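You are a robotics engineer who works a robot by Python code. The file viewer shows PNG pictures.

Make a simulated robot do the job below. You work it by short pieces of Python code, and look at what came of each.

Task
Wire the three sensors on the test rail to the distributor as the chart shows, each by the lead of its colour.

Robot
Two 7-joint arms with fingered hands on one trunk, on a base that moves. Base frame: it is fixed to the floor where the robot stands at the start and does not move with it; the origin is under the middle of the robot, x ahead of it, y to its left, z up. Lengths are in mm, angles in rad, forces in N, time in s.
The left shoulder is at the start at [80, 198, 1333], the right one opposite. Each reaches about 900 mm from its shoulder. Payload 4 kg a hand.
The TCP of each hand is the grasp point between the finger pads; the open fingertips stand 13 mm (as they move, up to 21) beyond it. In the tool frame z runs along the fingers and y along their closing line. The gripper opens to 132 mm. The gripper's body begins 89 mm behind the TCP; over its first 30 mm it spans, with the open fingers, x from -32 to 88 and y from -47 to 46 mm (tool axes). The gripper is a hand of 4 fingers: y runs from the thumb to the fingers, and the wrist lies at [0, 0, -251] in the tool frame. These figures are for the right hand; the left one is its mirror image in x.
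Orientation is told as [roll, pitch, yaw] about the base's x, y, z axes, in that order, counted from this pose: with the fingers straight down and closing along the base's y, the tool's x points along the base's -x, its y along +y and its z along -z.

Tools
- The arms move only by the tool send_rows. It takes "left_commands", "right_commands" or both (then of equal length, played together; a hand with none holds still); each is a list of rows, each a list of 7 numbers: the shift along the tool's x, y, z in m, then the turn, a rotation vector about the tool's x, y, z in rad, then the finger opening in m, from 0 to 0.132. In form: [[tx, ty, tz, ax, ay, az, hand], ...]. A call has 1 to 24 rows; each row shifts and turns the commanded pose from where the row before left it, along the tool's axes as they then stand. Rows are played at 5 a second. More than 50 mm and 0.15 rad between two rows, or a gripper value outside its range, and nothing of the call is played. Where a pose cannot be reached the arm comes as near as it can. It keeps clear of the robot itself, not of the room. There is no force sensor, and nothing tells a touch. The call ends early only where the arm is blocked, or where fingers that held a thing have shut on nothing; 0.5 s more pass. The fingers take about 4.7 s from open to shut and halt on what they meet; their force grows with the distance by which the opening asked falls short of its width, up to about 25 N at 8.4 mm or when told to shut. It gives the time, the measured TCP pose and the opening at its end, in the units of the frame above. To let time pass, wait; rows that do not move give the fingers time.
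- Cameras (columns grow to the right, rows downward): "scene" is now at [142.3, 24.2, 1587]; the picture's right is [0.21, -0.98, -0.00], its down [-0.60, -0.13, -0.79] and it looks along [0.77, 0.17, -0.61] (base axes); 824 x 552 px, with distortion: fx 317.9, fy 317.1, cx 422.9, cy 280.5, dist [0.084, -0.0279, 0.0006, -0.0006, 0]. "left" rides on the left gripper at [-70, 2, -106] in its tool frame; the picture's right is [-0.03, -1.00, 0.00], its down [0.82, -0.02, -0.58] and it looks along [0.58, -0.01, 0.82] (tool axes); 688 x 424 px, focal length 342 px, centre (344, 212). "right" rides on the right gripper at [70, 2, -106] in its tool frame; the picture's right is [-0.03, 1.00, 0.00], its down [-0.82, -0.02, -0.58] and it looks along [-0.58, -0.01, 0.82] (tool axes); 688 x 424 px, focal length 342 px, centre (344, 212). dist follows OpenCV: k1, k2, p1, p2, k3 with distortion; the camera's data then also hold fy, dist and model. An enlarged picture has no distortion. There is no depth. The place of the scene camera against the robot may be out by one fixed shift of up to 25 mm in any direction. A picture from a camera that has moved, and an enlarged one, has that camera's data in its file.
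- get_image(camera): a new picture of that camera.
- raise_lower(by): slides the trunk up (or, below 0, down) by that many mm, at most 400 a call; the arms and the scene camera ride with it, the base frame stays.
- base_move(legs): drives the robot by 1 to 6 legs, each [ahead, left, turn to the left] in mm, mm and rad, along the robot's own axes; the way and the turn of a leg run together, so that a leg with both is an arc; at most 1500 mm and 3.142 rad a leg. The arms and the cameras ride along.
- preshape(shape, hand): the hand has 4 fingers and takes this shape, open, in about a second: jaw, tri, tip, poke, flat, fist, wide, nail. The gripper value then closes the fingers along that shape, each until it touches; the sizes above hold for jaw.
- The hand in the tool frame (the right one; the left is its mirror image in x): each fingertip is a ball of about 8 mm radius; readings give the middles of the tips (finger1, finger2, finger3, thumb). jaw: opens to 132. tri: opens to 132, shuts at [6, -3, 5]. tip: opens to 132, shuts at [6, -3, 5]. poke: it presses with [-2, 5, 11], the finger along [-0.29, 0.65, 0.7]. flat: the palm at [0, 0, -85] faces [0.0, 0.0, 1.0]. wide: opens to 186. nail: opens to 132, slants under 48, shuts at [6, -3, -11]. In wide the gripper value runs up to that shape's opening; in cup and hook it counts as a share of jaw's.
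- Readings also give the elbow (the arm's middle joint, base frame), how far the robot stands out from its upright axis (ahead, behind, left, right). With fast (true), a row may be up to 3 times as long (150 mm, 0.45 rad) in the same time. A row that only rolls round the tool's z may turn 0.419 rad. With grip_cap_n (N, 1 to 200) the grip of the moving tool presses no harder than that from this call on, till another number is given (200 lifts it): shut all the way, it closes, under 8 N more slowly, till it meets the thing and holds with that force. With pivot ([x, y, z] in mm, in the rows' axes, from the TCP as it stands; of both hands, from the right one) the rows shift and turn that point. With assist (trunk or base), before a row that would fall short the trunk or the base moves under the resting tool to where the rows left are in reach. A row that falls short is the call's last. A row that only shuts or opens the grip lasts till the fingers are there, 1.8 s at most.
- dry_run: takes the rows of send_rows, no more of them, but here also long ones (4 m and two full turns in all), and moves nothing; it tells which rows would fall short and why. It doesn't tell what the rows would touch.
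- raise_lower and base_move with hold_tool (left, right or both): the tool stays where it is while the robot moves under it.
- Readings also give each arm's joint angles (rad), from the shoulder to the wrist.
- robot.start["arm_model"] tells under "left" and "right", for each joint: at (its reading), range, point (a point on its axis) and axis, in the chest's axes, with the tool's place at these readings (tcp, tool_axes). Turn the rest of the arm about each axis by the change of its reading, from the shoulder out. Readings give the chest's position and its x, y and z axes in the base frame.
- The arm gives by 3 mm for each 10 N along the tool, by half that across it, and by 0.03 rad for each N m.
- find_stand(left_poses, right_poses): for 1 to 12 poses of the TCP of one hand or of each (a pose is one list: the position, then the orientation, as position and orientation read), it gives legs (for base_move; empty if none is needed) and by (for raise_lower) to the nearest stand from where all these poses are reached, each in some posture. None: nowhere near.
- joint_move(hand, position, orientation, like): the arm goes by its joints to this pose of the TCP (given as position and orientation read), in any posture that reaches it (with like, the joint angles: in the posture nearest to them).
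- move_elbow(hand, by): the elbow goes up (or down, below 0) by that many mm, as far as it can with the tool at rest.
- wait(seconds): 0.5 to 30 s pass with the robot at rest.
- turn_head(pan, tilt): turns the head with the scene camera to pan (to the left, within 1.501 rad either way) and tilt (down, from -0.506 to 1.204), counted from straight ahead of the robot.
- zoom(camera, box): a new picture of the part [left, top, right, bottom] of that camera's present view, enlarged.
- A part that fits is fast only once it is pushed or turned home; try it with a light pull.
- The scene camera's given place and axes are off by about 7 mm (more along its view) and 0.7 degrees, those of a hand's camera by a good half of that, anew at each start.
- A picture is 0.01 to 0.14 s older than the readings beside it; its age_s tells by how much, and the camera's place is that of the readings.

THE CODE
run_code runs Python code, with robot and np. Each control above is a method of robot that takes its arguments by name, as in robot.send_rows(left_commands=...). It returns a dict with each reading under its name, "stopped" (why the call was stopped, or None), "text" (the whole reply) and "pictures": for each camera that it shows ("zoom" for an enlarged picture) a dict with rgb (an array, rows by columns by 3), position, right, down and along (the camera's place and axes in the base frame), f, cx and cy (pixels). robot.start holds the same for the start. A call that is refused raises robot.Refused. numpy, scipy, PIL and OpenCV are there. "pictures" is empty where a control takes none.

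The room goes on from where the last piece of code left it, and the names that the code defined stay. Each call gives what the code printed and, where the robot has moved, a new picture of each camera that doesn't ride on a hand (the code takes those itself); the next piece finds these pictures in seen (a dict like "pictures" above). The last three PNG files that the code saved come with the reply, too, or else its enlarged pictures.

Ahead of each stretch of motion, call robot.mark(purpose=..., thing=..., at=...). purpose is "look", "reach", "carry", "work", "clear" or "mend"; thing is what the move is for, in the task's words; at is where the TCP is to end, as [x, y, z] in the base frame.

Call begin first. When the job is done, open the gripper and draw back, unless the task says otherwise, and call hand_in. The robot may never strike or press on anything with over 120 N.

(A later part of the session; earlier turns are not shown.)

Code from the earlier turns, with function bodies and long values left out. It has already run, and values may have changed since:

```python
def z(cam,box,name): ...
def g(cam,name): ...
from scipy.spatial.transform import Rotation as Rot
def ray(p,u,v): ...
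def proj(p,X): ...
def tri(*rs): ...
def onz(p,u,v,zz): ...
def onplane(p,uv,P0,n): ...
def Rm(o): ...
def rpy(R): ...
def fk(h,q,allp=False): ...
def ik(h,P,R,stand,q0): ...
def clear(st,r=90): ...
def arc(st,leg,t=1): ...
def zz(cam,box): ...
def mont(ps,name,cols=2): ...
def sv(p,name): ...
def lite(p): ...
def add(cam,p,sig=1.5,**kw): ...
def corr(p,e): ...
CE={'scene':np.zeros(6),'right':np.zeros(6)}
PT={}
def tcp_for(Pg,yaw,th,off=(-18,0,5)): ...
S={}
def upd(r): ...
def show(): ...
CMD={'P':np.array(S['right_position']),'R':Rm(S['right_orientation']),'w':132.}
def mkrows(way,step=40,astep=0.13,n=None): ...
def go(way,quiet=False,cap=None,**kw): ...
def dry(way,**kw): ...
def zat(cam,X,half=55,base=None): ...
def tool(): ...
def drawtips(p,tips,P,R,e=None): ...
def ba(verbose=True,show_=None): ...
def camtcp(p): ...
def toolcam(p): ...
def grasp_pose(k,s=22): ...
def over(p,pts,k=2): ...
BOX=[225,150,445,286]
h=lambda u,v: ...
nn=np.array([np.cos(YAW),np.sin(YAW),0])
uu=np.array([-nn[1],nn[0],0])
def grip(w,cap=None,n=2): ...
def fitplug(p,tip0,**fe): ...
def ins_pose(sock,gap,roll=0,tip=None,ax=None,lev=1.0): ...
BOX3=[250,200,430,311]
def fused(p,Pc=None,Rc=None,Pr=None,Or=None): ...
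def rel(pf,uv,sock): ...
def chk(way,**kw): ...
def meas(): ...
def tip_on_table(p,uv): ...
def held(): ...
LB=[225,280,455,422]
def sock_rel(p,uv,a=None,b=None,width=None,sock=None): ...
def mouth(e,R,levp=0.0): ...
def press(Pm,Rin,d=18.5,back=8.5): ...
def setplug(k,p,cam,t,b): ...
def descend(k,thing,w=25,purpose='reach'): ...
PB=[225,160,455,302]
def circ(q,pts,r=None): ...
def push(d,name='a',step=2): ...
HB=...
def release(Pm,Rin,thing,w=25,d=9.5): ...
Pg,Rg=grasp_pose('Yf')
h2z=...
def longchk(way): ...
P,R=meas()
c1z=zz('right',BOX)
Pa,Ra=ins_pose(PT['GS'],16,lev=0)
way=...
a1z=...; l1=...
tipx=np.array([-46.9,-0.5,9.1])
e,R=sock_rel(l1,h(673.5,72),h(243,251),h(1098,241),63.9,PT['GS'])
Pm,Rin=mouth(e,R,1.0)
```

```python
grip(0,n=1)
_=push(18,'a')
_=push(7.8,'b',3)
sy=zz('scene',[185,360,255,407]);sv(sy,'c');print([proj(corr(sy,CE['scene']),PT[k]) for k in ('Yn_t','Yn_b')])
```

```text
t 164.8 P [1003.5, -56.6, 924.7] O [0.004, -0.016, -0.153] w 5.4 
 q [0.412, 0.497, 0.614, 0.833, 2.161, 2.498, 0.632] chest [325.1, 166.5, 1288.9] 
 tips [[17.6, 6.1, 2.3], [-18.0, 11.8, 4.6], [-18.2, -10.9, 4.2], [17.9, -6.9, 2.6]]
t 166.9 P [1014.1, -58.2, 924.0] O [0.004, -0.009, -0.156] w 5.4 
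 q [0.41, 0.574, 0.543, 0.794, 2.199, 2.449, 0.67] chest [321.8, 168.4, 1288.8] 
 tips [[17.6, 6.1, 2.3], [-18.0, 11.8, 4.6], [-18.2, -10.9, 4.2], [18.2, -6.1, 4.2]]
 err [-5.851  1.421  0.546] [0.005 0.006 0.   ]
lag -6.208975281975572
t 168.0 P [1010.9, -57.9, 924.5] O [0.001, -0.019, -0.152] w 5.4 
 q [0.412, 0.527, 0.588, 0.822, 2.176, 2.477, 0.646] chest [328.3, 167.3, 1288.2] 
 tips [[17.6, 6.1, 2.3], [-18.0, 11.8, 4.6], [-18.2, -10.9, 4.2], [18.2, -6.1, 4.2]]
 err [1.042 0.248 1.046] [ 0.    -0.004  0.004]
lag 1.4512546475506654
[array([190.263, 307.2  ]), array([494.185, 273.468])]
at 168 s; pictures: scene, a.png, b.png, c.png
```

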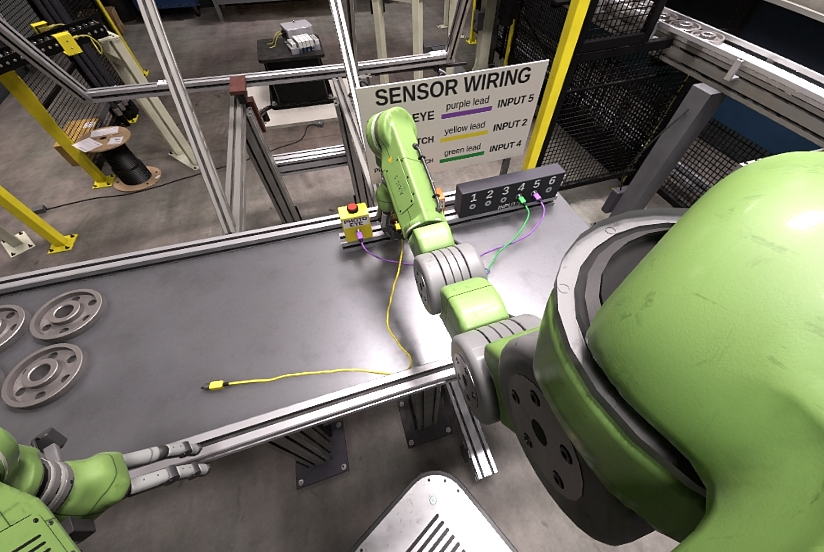

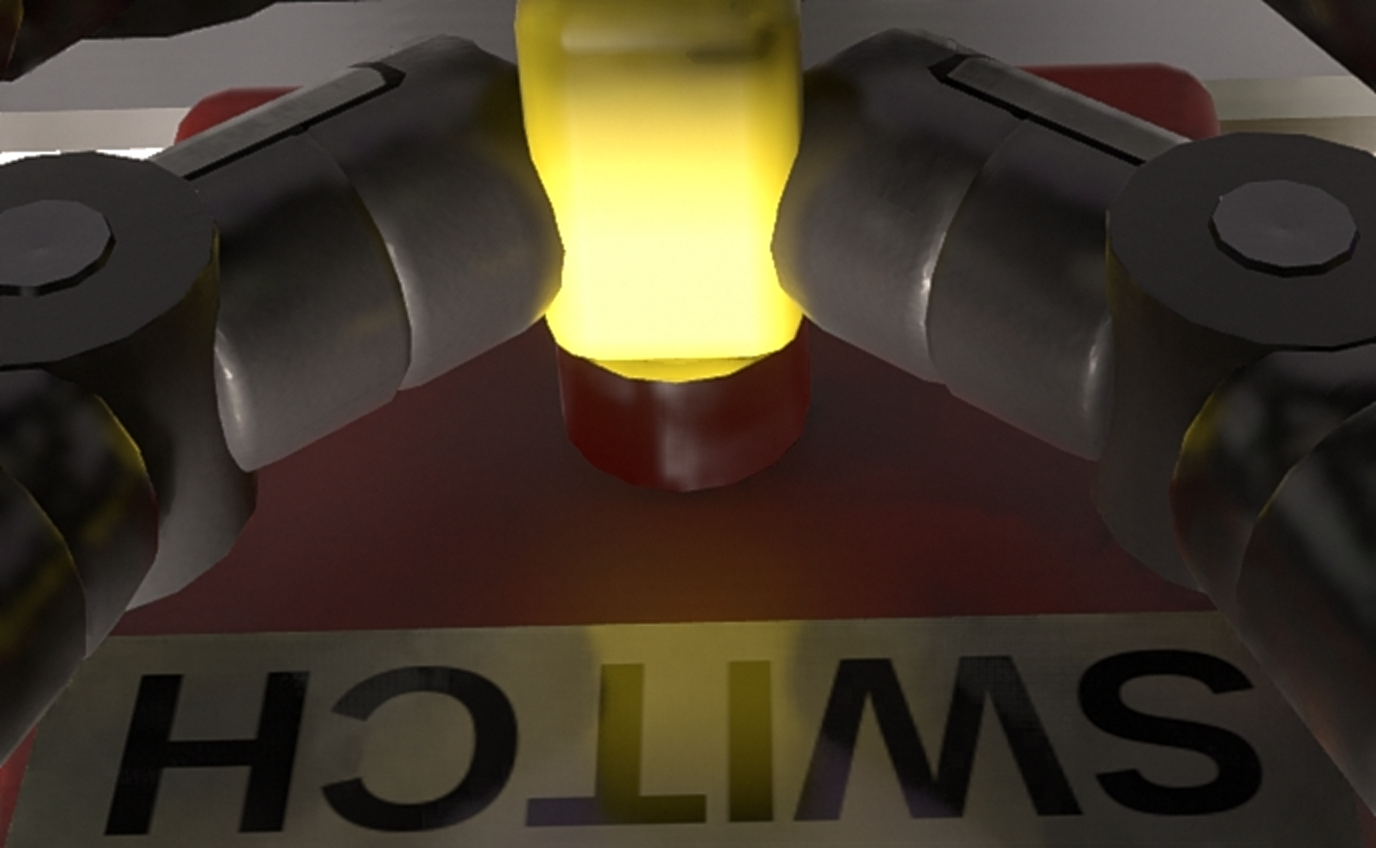

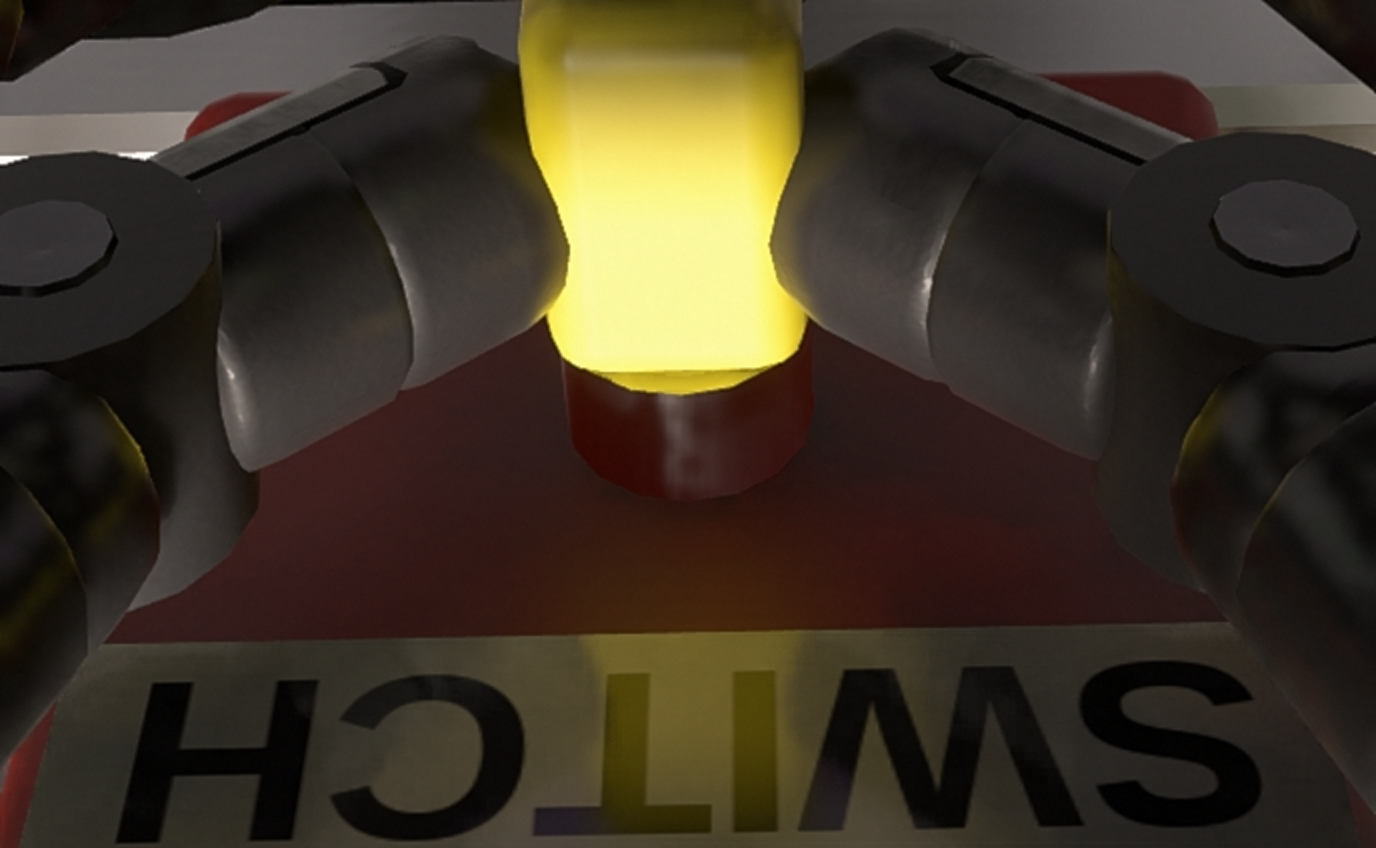

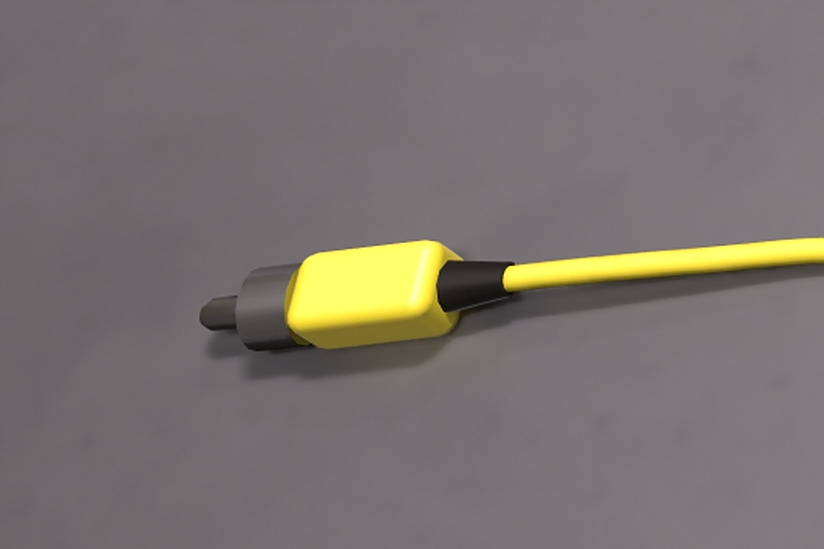

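```python
release(Pm,Rin,'yellow plug in the gate switch',d=10)
Pg,Rg=grasp_pose('Yn')
way=[(CMD['P']-nn*20+[0,0,30],Rin,25),(np.array([895,190,940]),Rm([0,0,0.65]),25),(Pg+[0,0,28],Rg,25)]
if longchk(way+[(Pg,Rg,25)]):
    robot.mark(purpose='reach',thing='yellow lead, second plug',at=list(Pg))
    go(way,step=38)
    h2z=zz('right',HB);sv(over(h2z,[PT['Yn_t'],PT['Yn_b']]),'c');print(camtcp(h2z))
```

```text
err [-1.135  0.466  1.246] [ 0.001 -0.002  0.004]
t 170.0 P [1011.8, -56.4, 925.3] O [0.003, -0.017, -0.152] w 24.8 
 q [0.41, 0.538, 0.579, 0.817, 2.18, 2.473, 0.651] chest [324.9, 167.3, 1287.8] 
 tips [[17.4, 20.9, 5.1], [-19.0, 21.6, 4.8], [-17.1, -20.9, 5.1], [18.5, -20.9, 5.1]]
t 174.0 P [828.3, 398.0, 887.3] O [0.0, 0.001, 1.24] w 24.9 
 q [-0.517, 0.457, 0.595, 0.813, 2.25, 2.372, 0.26] chest [324.2, 168.3, 1288.0] 
 tips [[17.4, 20.9, 5.1], [-19.0, 21.6, 4.8], [-17.1, -20.9, 5.1], [18.5, -20.9, 5.1]]
 err [-1.179 -0.039  2.3  ] [-0.001  0.    -0.002]
(array([829.769, 398.382, 887.792]), array([-0.003,  0.   ,  1.239]))
at 174 s; pictures: scene, c.png
```

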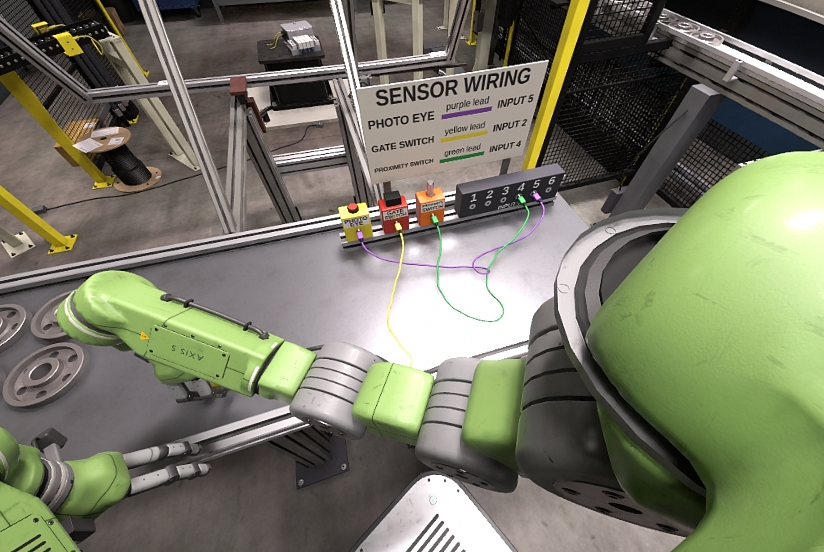

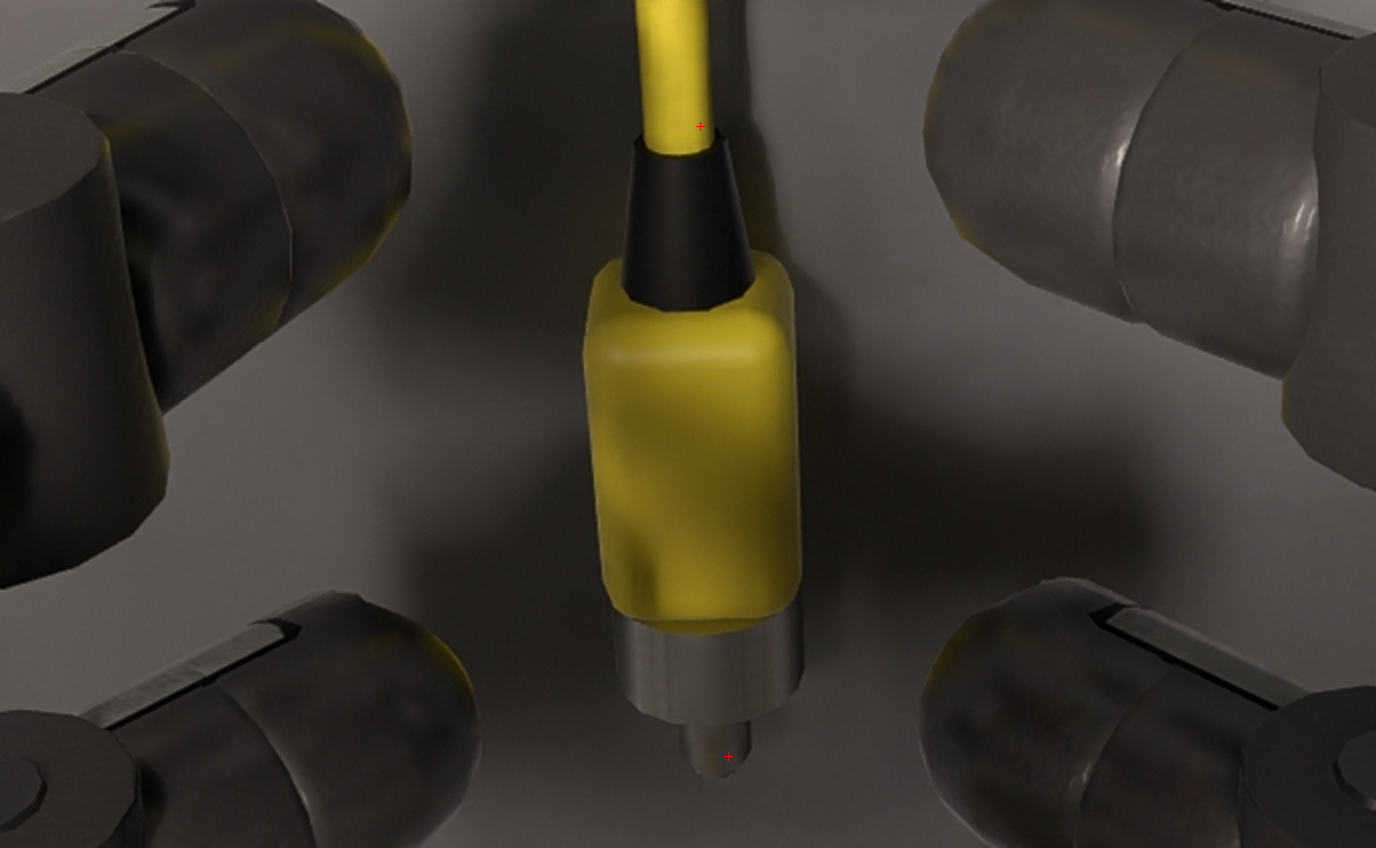

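```python
setplug('Y2',h2z,'right',t=h(717,770),b=h(679,141))
b1z=descend('Y2','yellow lead, second plug')
P,R=meas();tipx=R.T@(PT['Y2_t']-P);print(tipx)
assert abs(tipx[0]+47.5)<2.5 and abs(tipx[1])<2 and tipx[2]<10.2
grip(4,n=3);c1z=zz('right',BOX);sv(over(c1z,[]),'a')
TIP=np.array([-46.8,-0.3,8.8]);AX=np.array([-1,-0.01,0])
Pa,Ra=ins_pose(PT['I2'],16,roll=-0.1,lev=0)
way=[(CMD['P']+[2,-3,30],CMD['R'],4),(np.array([900,265,985]),Rm([0,0,0.9]),4),(np.array([935,70,1035]),Rm([0,0,0.4]),4),(np.array([925,-150,1010]),Rm([-0.05,0,0.0]),4),(Pa-nn*14+[0,6,16],Ra,4),(Pa,Ra,4)]
if held() and longchk(way+[(Pa+nn*38,Ra,4)]):
    robot.mark(purpose='carry',thing='yellow lead, plug for input 2',at=list(Pa+nn*16))
    go(way,step=35)
    a1z=zz('right',PB);sv(over(a1z,[PT['I2']]),'b');print(camtcp(a1z))
    l1=zz('right',[185,235,490,423]);sv(over(l1,[PT['I1'],PT['I2'],PT['I3']]),'c')
```

```text
Y2 [846.147 444.105 848.3  ] [829.88  394.858 848.3  ] 51.86353998032392 71.72005199405118
 err [ 0.061 -0.471  4.5  ] [-0.004 -0.001 -0.004]
offset [0.41  0.507 3.648]
t 176.0 P [831.1, 399.0, 857.9] O [-0.002, 0.002, 1.248] w 24.9 
 q [-0.515, 0.482, 0.499, 0.817, 2.328, 2.253, 0.328] chest [324.2, 168.3, 1288.0] 
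 tips [[17.4, 20.9, 5.1], [-19.0, 21.6, 4.8], [-17.1, -20.9, 5.1], [18.5, -20.9, 5.1]]
 err [0.272 0.536 4.548] [-0.003 -0.001 -0.004]
at [831.027 398.955 857.86 ] aim [831.239 398.971 857.   ]
[-47.63    0.011   9.481]
t 178.5 P [830.4, 398.4, 856.1] O [-0.002, 0.002, 1.248] w 6.4 
 q [-0.515, 0.478, 0.499, 0.819, 2.33, 2.253, 0.33] chest [324.0, 168.1, 1288.0] 
 tips [[18.2, 6.8, 3.8], [-18.2, 12.8, 5.2], [-18.2, -12.4, 5.1], [17.7, -7.9, 4.4]]
t 184.8 P [948.2, -309.3, 926.2] O [-0.094, -0.004, -0.144] w 4.7 
 q [0.831, 0.618, 0.579, 0.67, 2.21, 2.302, 0.319] chest [324.6, 165.7, 1288.3] 
 tips [[18.4, 10.2, 4.9], [-17.6, 12.1, 6.3], [-18.5, -13.1, 5.8], [18.0, -8.9, 5.7]]
 err [-0.21   1.375  0.663] [ 0.005 -0.005  0.001]
(array([ 948.353, -309.411,  927.858]), array([-0.095, -0.004, -0.143]))
at 185 s; pictures: scene, a.png, b.png, c.png
```

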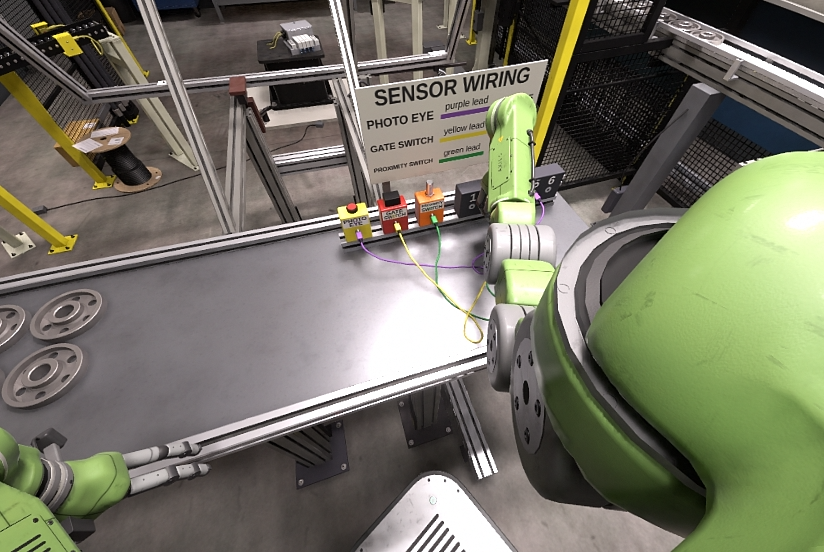

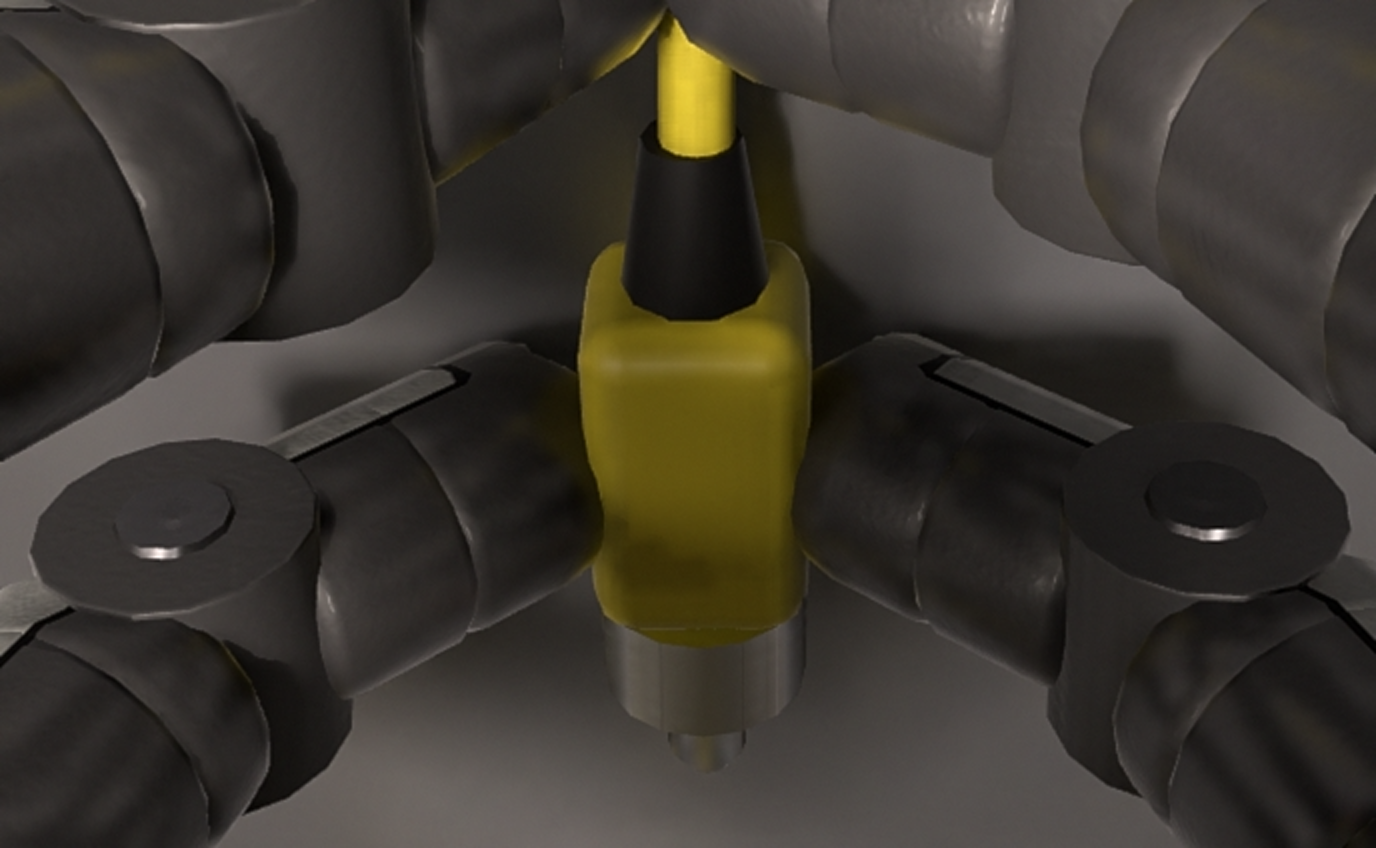

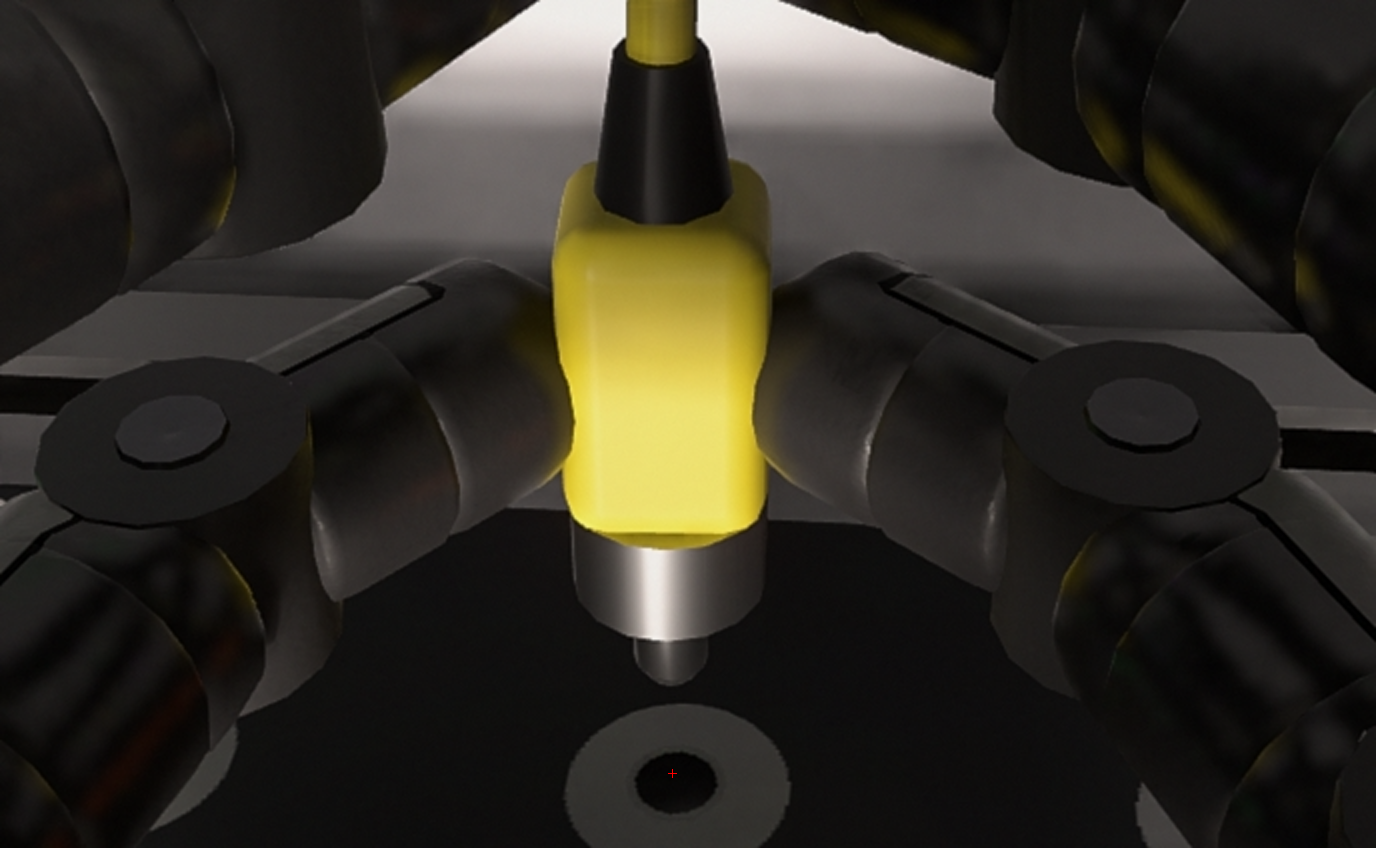

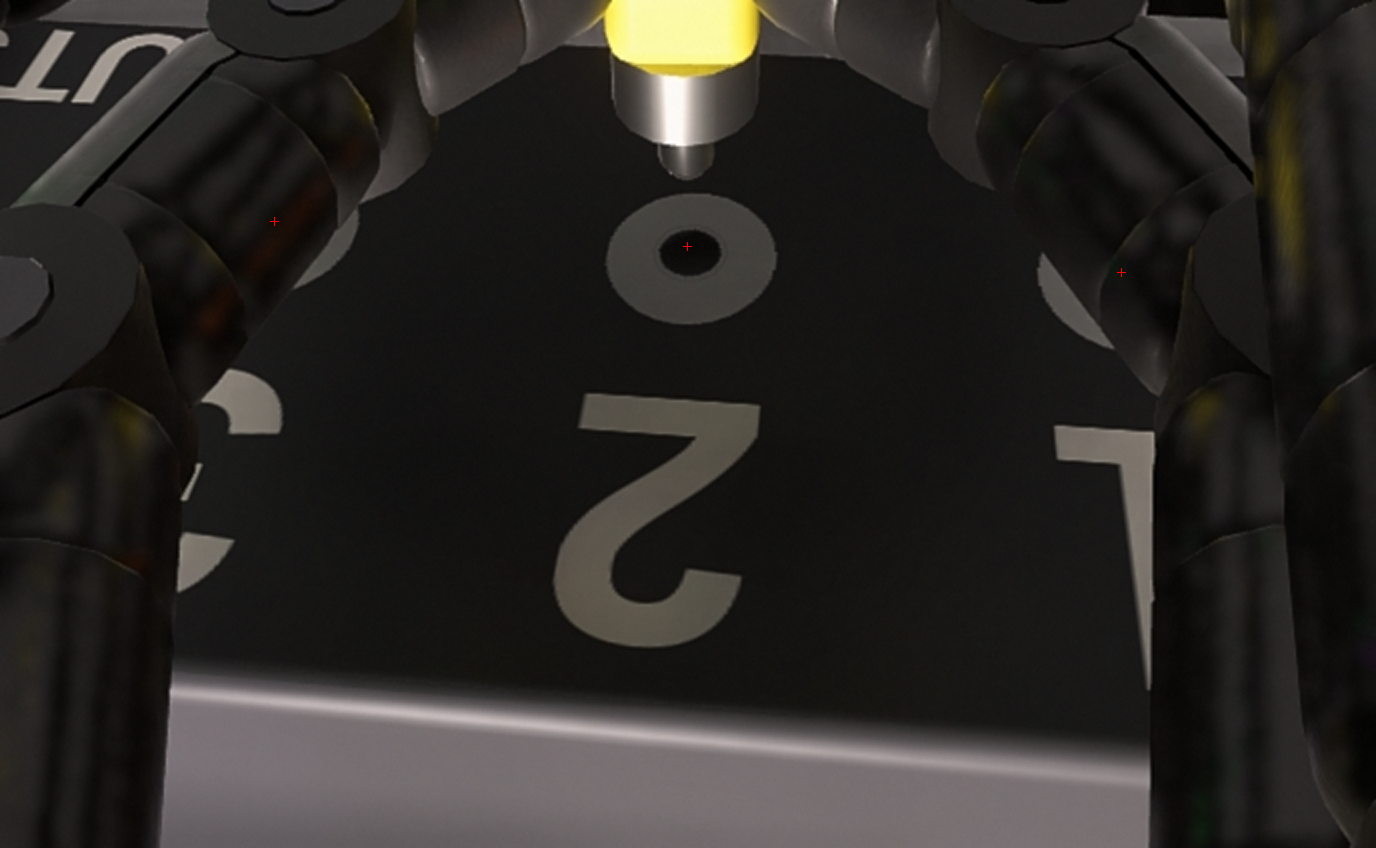

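```python
tipx=np.array([-47.6,0,9.0])
TIP,AX=fitplug(a1z,tipx,boot=(660,69),base=(663,225),body=(667,533),slv=(669,640),pin=(671,687),slvw=(571,767),bodyw=(553,773))
e,R=sock_rel(l1,h(690,252.5),h(359,228),h(1038,270),73.7,PT['I2'])
Pm,Rin=mouth(e,R,0.6)
if abs(e@uu)<3 and abs(e[2])<4.5 and chk([(Pm+nn*20,Rin,4)]):
    robot.mark(purpose='work',thing='yellow plug into input 2',at=list(Pm+nn*11))
    go([(Pm-nn*5,Rin,4),(Pm+nn*3.5,Rin,4)],step=3)
    sv(over(zz('right',BOX3),[]),'a')
```

```text
tip [-47.073  -0.824   6.72 ] axis [-0.999 -0.026 -0.042] nose-up deg 2.419748626278457 res [ 0.183 -0.171 -0.179 -0.068 -0.212  0.064 -0.271  0.577 -0.175 -0.411
 -1.064  0.324 -1.068 -0.163  0.797 -0.015 -1.283]
by map   : along 16.02 left -0.69 up -3.78 [0.056 0.384 0.025]
by scale : along 15.79 left -0.66 up -3.57 73.83395499597302 [-0.168  0.449  0.229]
plug off axis: yaw 0.021 pitch 0.049
t 186.7 P [967.1, -314.9, 923.4] O [-0.093, 0.032, -0.127] w 4.4 
 q [0.817, 0.794, 0.424, 0.564, 2.255, 2.217, 0.374] chest [324.7, 165.9, 1288.1] 
 tips [[18.4, 10.2, 4.9], [-17.6, 12.1, 6.3], [-18.9, -12.0, 6.0], [18.0, -8.9, 5.7]]
 err [-0.35   0.2    0.064] [ 0.007  0.002 -0.003]
at 187 s; pictures: scene, a.png
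```

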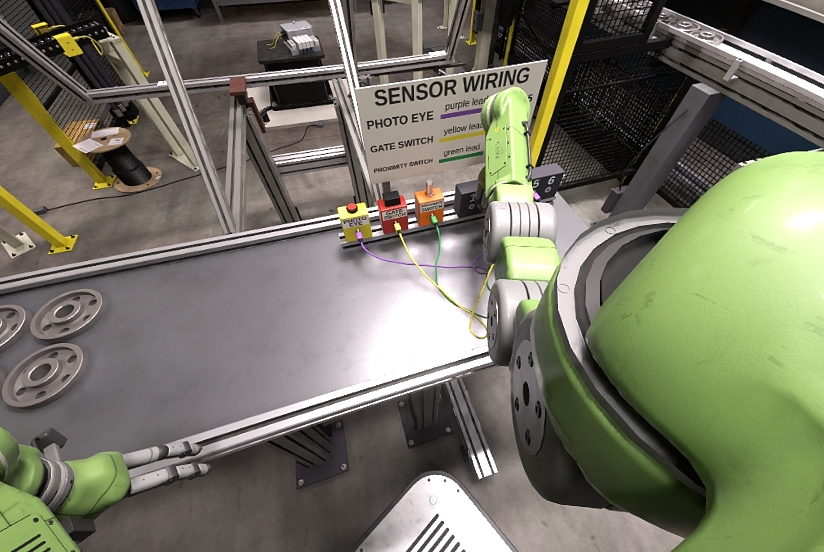

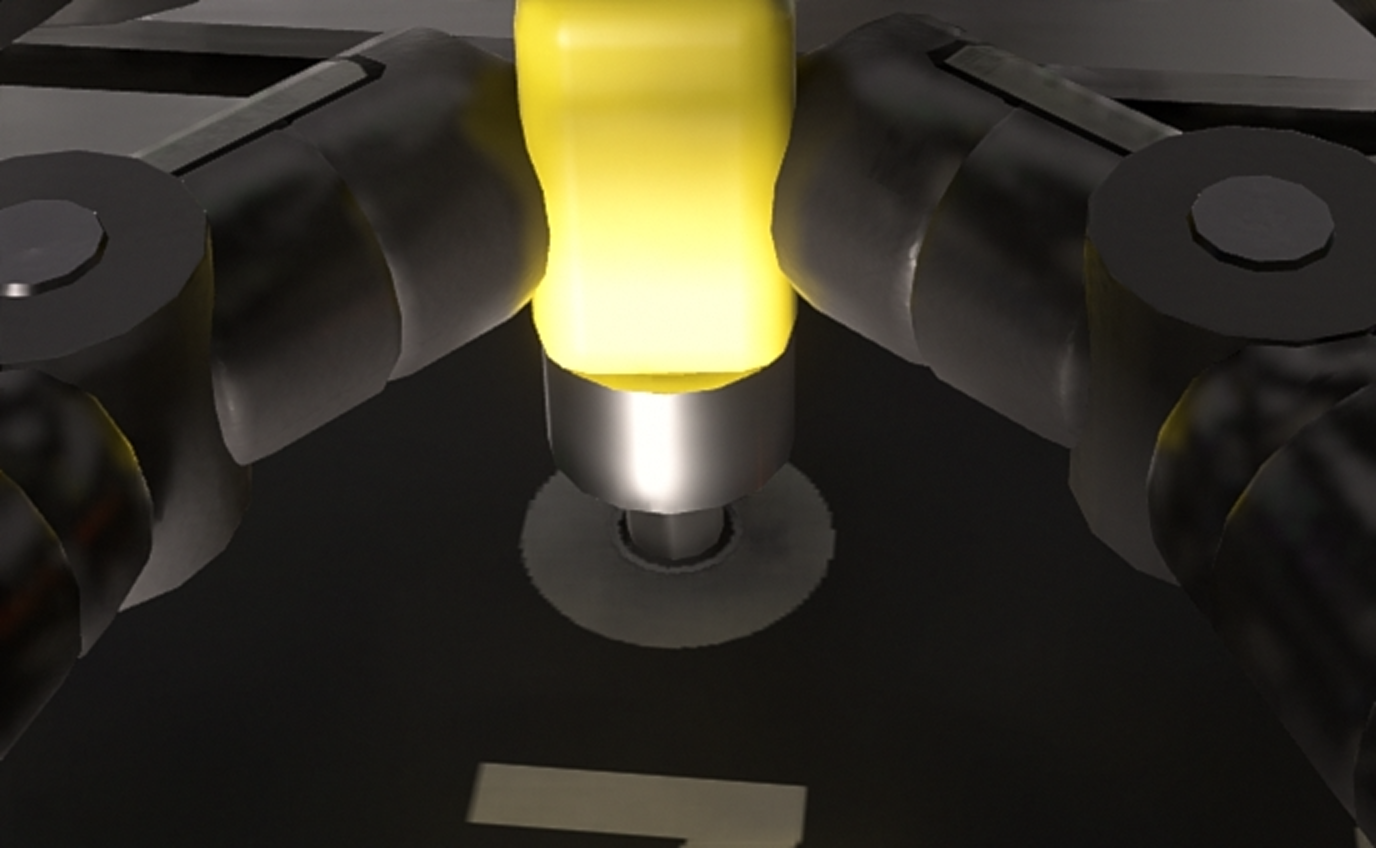

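```python
go([(Pm+nn*6,Rin,4)],step=2,quiet=True)
grip(0,n=1)
_=push(18,'a')
_=push(7.8,'b',3)
```

```text
err [-1.724  1.362  1.464] [ 0.008  0.001 -0.006]
t 188.5 P [968.8, -314.6, 924.5] O [-0.096, 0.032, -0.127] w 0.1 
 q [0.815, 0.81, 0.41, 0.557, 2.26, 2.208, 0.382] chest [324.8, 167.2, 1288.2] 
 tips [[18.2, 5.9, 7.9], [-17.4, 12.5, 5.8], [-18.1, -12.7, 5.8], [18.9, -5.3, 5.7]]
t 190.2 P [972.5, -315.0, 924.0] O [-0.09, 0.039, -0.129] w 0.1 
 q [0.81, 0.895, 0.323, 0.511, 2.292, 2.154, 0.426] chest [318.8, 167.2, 1287.5] 
 tips [[18.2, 5.9, 7.9], [-18.2, 11.6, 6.1], [-17.9, -10.7, 6.3], [19.1, -3.1, 4.9]]
 err [-9.298  2.195  0.664] [ 0.011  0.008 -0.005]
lag -9.356287013617617
t 191.3 P [974.4, -315.8, 924.1] O [-0.098, 0.027, -0.12] w 0.1 
 q [0.813, 0.822, 0.394, 0.557, 2.269, 2.19, 0.391] chest [326.1, 164.6, 1288.8] 
 tips [[18.2, 5.9, 7.9], [-18.2, 11.6, 6.1], [-18.8, -11.8, 5.9], [19.1, -3.1, 4.9]]
 err [ 2.695 -0.078  0.764] [ 0.001 -0.002  0.004]
lag 3.0867826828143734
at 191 s; pictures: scene, a.png, b.png
```

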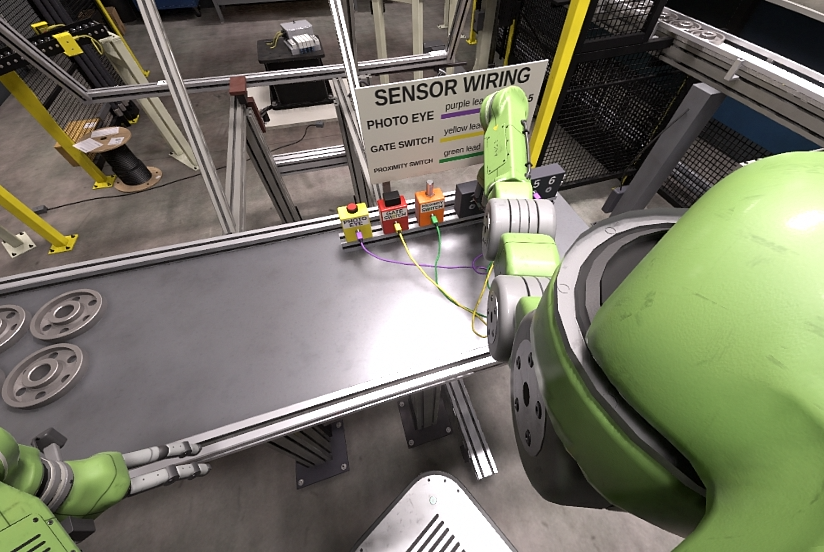

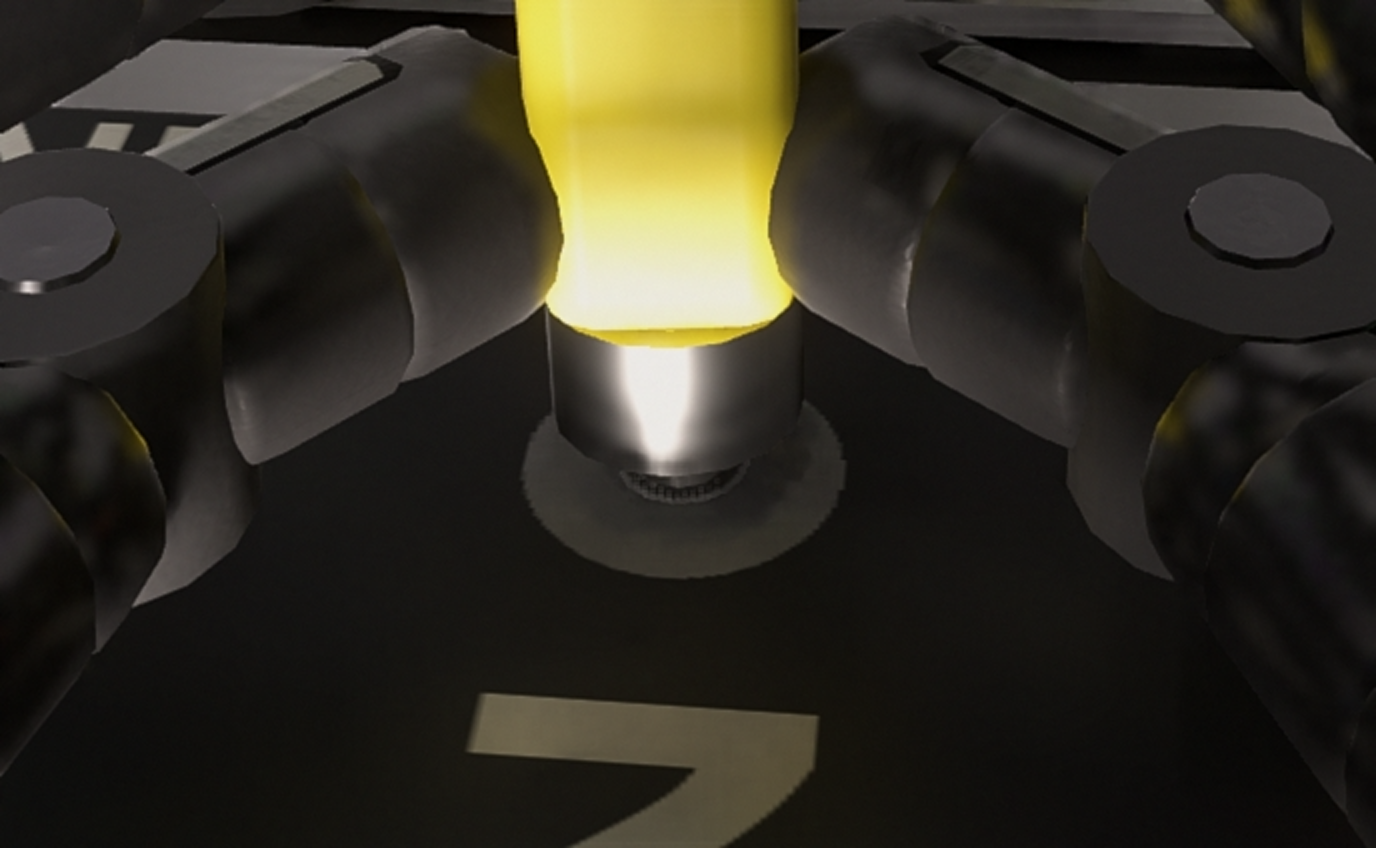

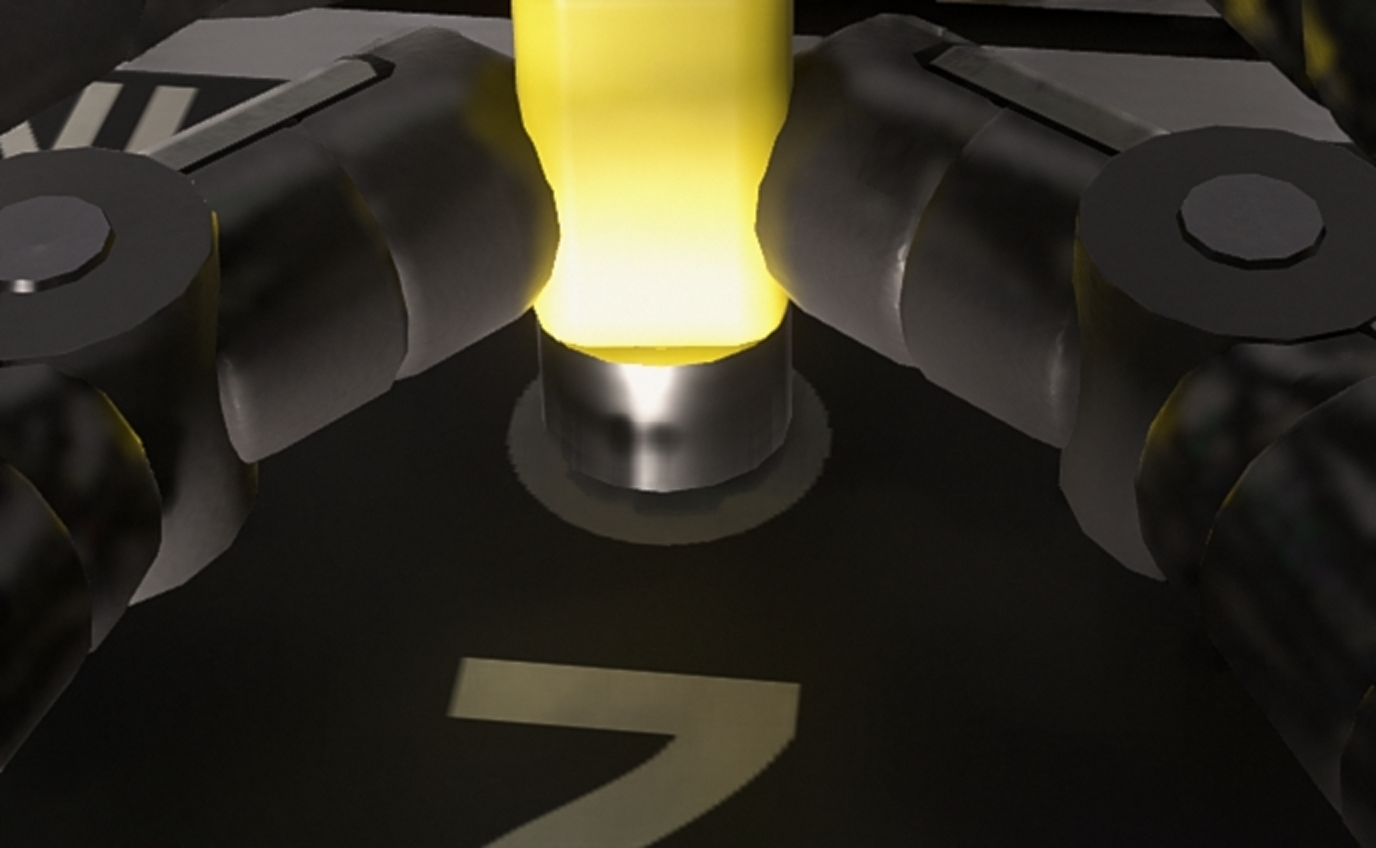

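```python
a2z=zz('right',[225,140,455,282]);sv(over(a2z,[]),'a');g('right','b');print(camtcp(a2z))
```

```text
(array([ 975.182, -316.103,  924.726]), array([-0.098,  0.027, -0.12 ]))
at 191 s; pictures: a.png, b.png
```

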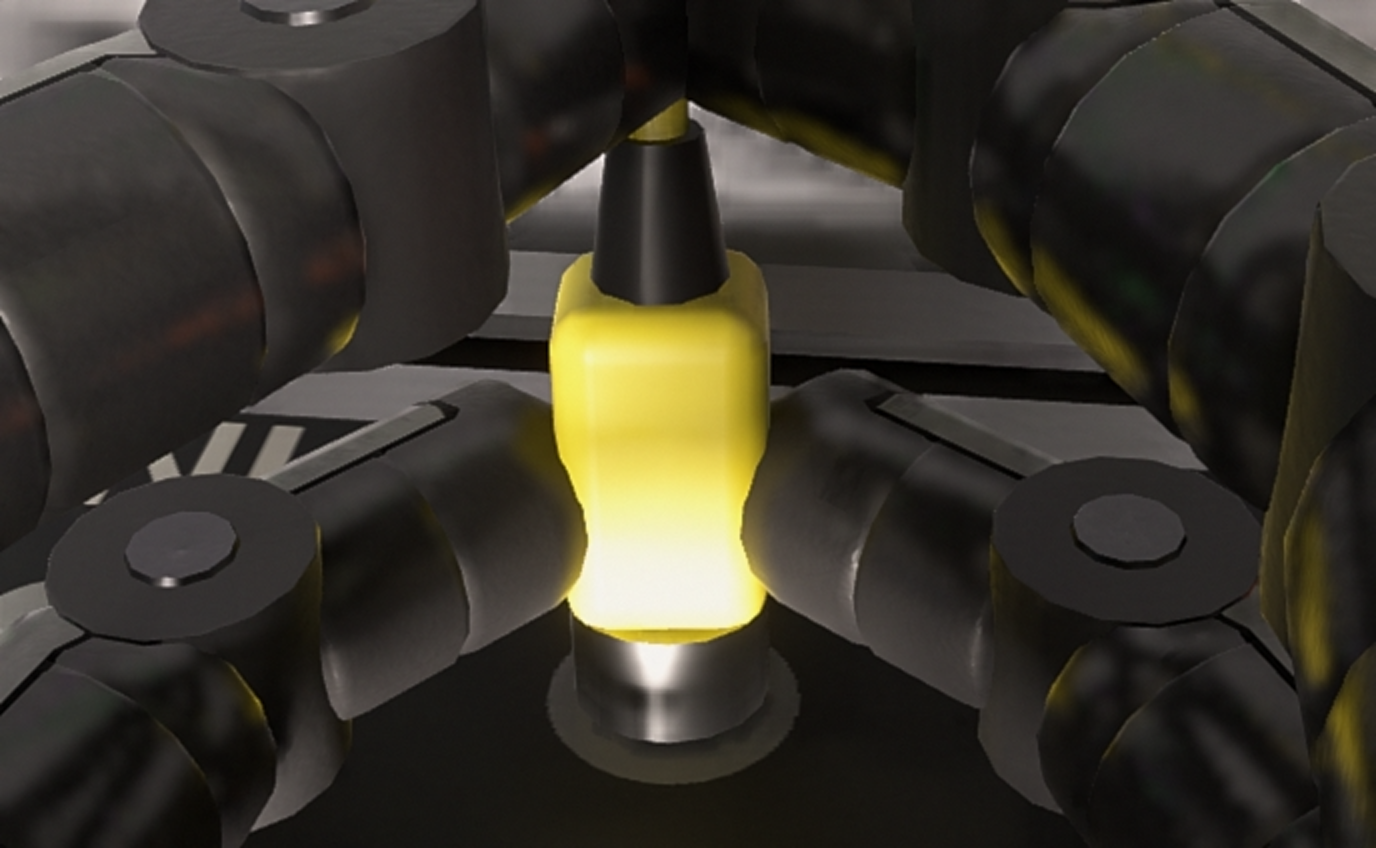

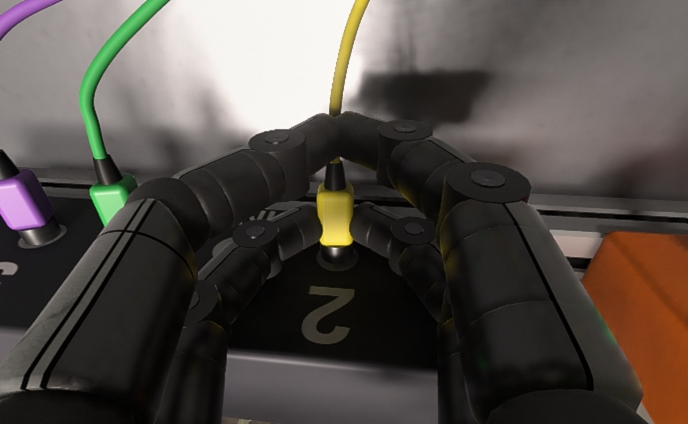

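```python
T2,A2=fitplug(a2z,np.array([-45,0,9.5]),boot=(657,146),base=(661,305),body=(668,630),slv=(670,743),slvw=(573,768),bodyw=(551,771))
Pm=Pm+[0,0,0.8]
_=push(20,'a',1.5)
sv(over(zz('right',BOX3),[]),'b')
```

```text
tip [-45.372  -0.57    5.523] axis [-0.994 -0.018 -0.108] nose-up deg 6.214758382477603 res [ 0.058  0.043 -0.206  0.432 -0.343 -0.926 -0.247  0.284  0.889  0.128
 -1.204  0.024 -0.128 -0.028 -1.281]
t 193.3 P [975.9, -315.5, 924.5] O [-0.095, 0.037, -0.127] w 0.1 
 q [0.808, 0.909, 0.309, 0.508, 2.297, 2.142, 0.431] chest [320.7, 167.5, 1288.1] 
 tips [[18.2, 5.9, 7.9], [-18.2, 11.6, 6.1], [-17.8, -10.6, 6.2], [19.1, -3.1, 4.9]]
 err [-7.877  1.984  0.364] [ 0.006  0.007 -0.003]
lag -7.952310251993234
at 193 s; pictures: scene, a.png, b.png
```

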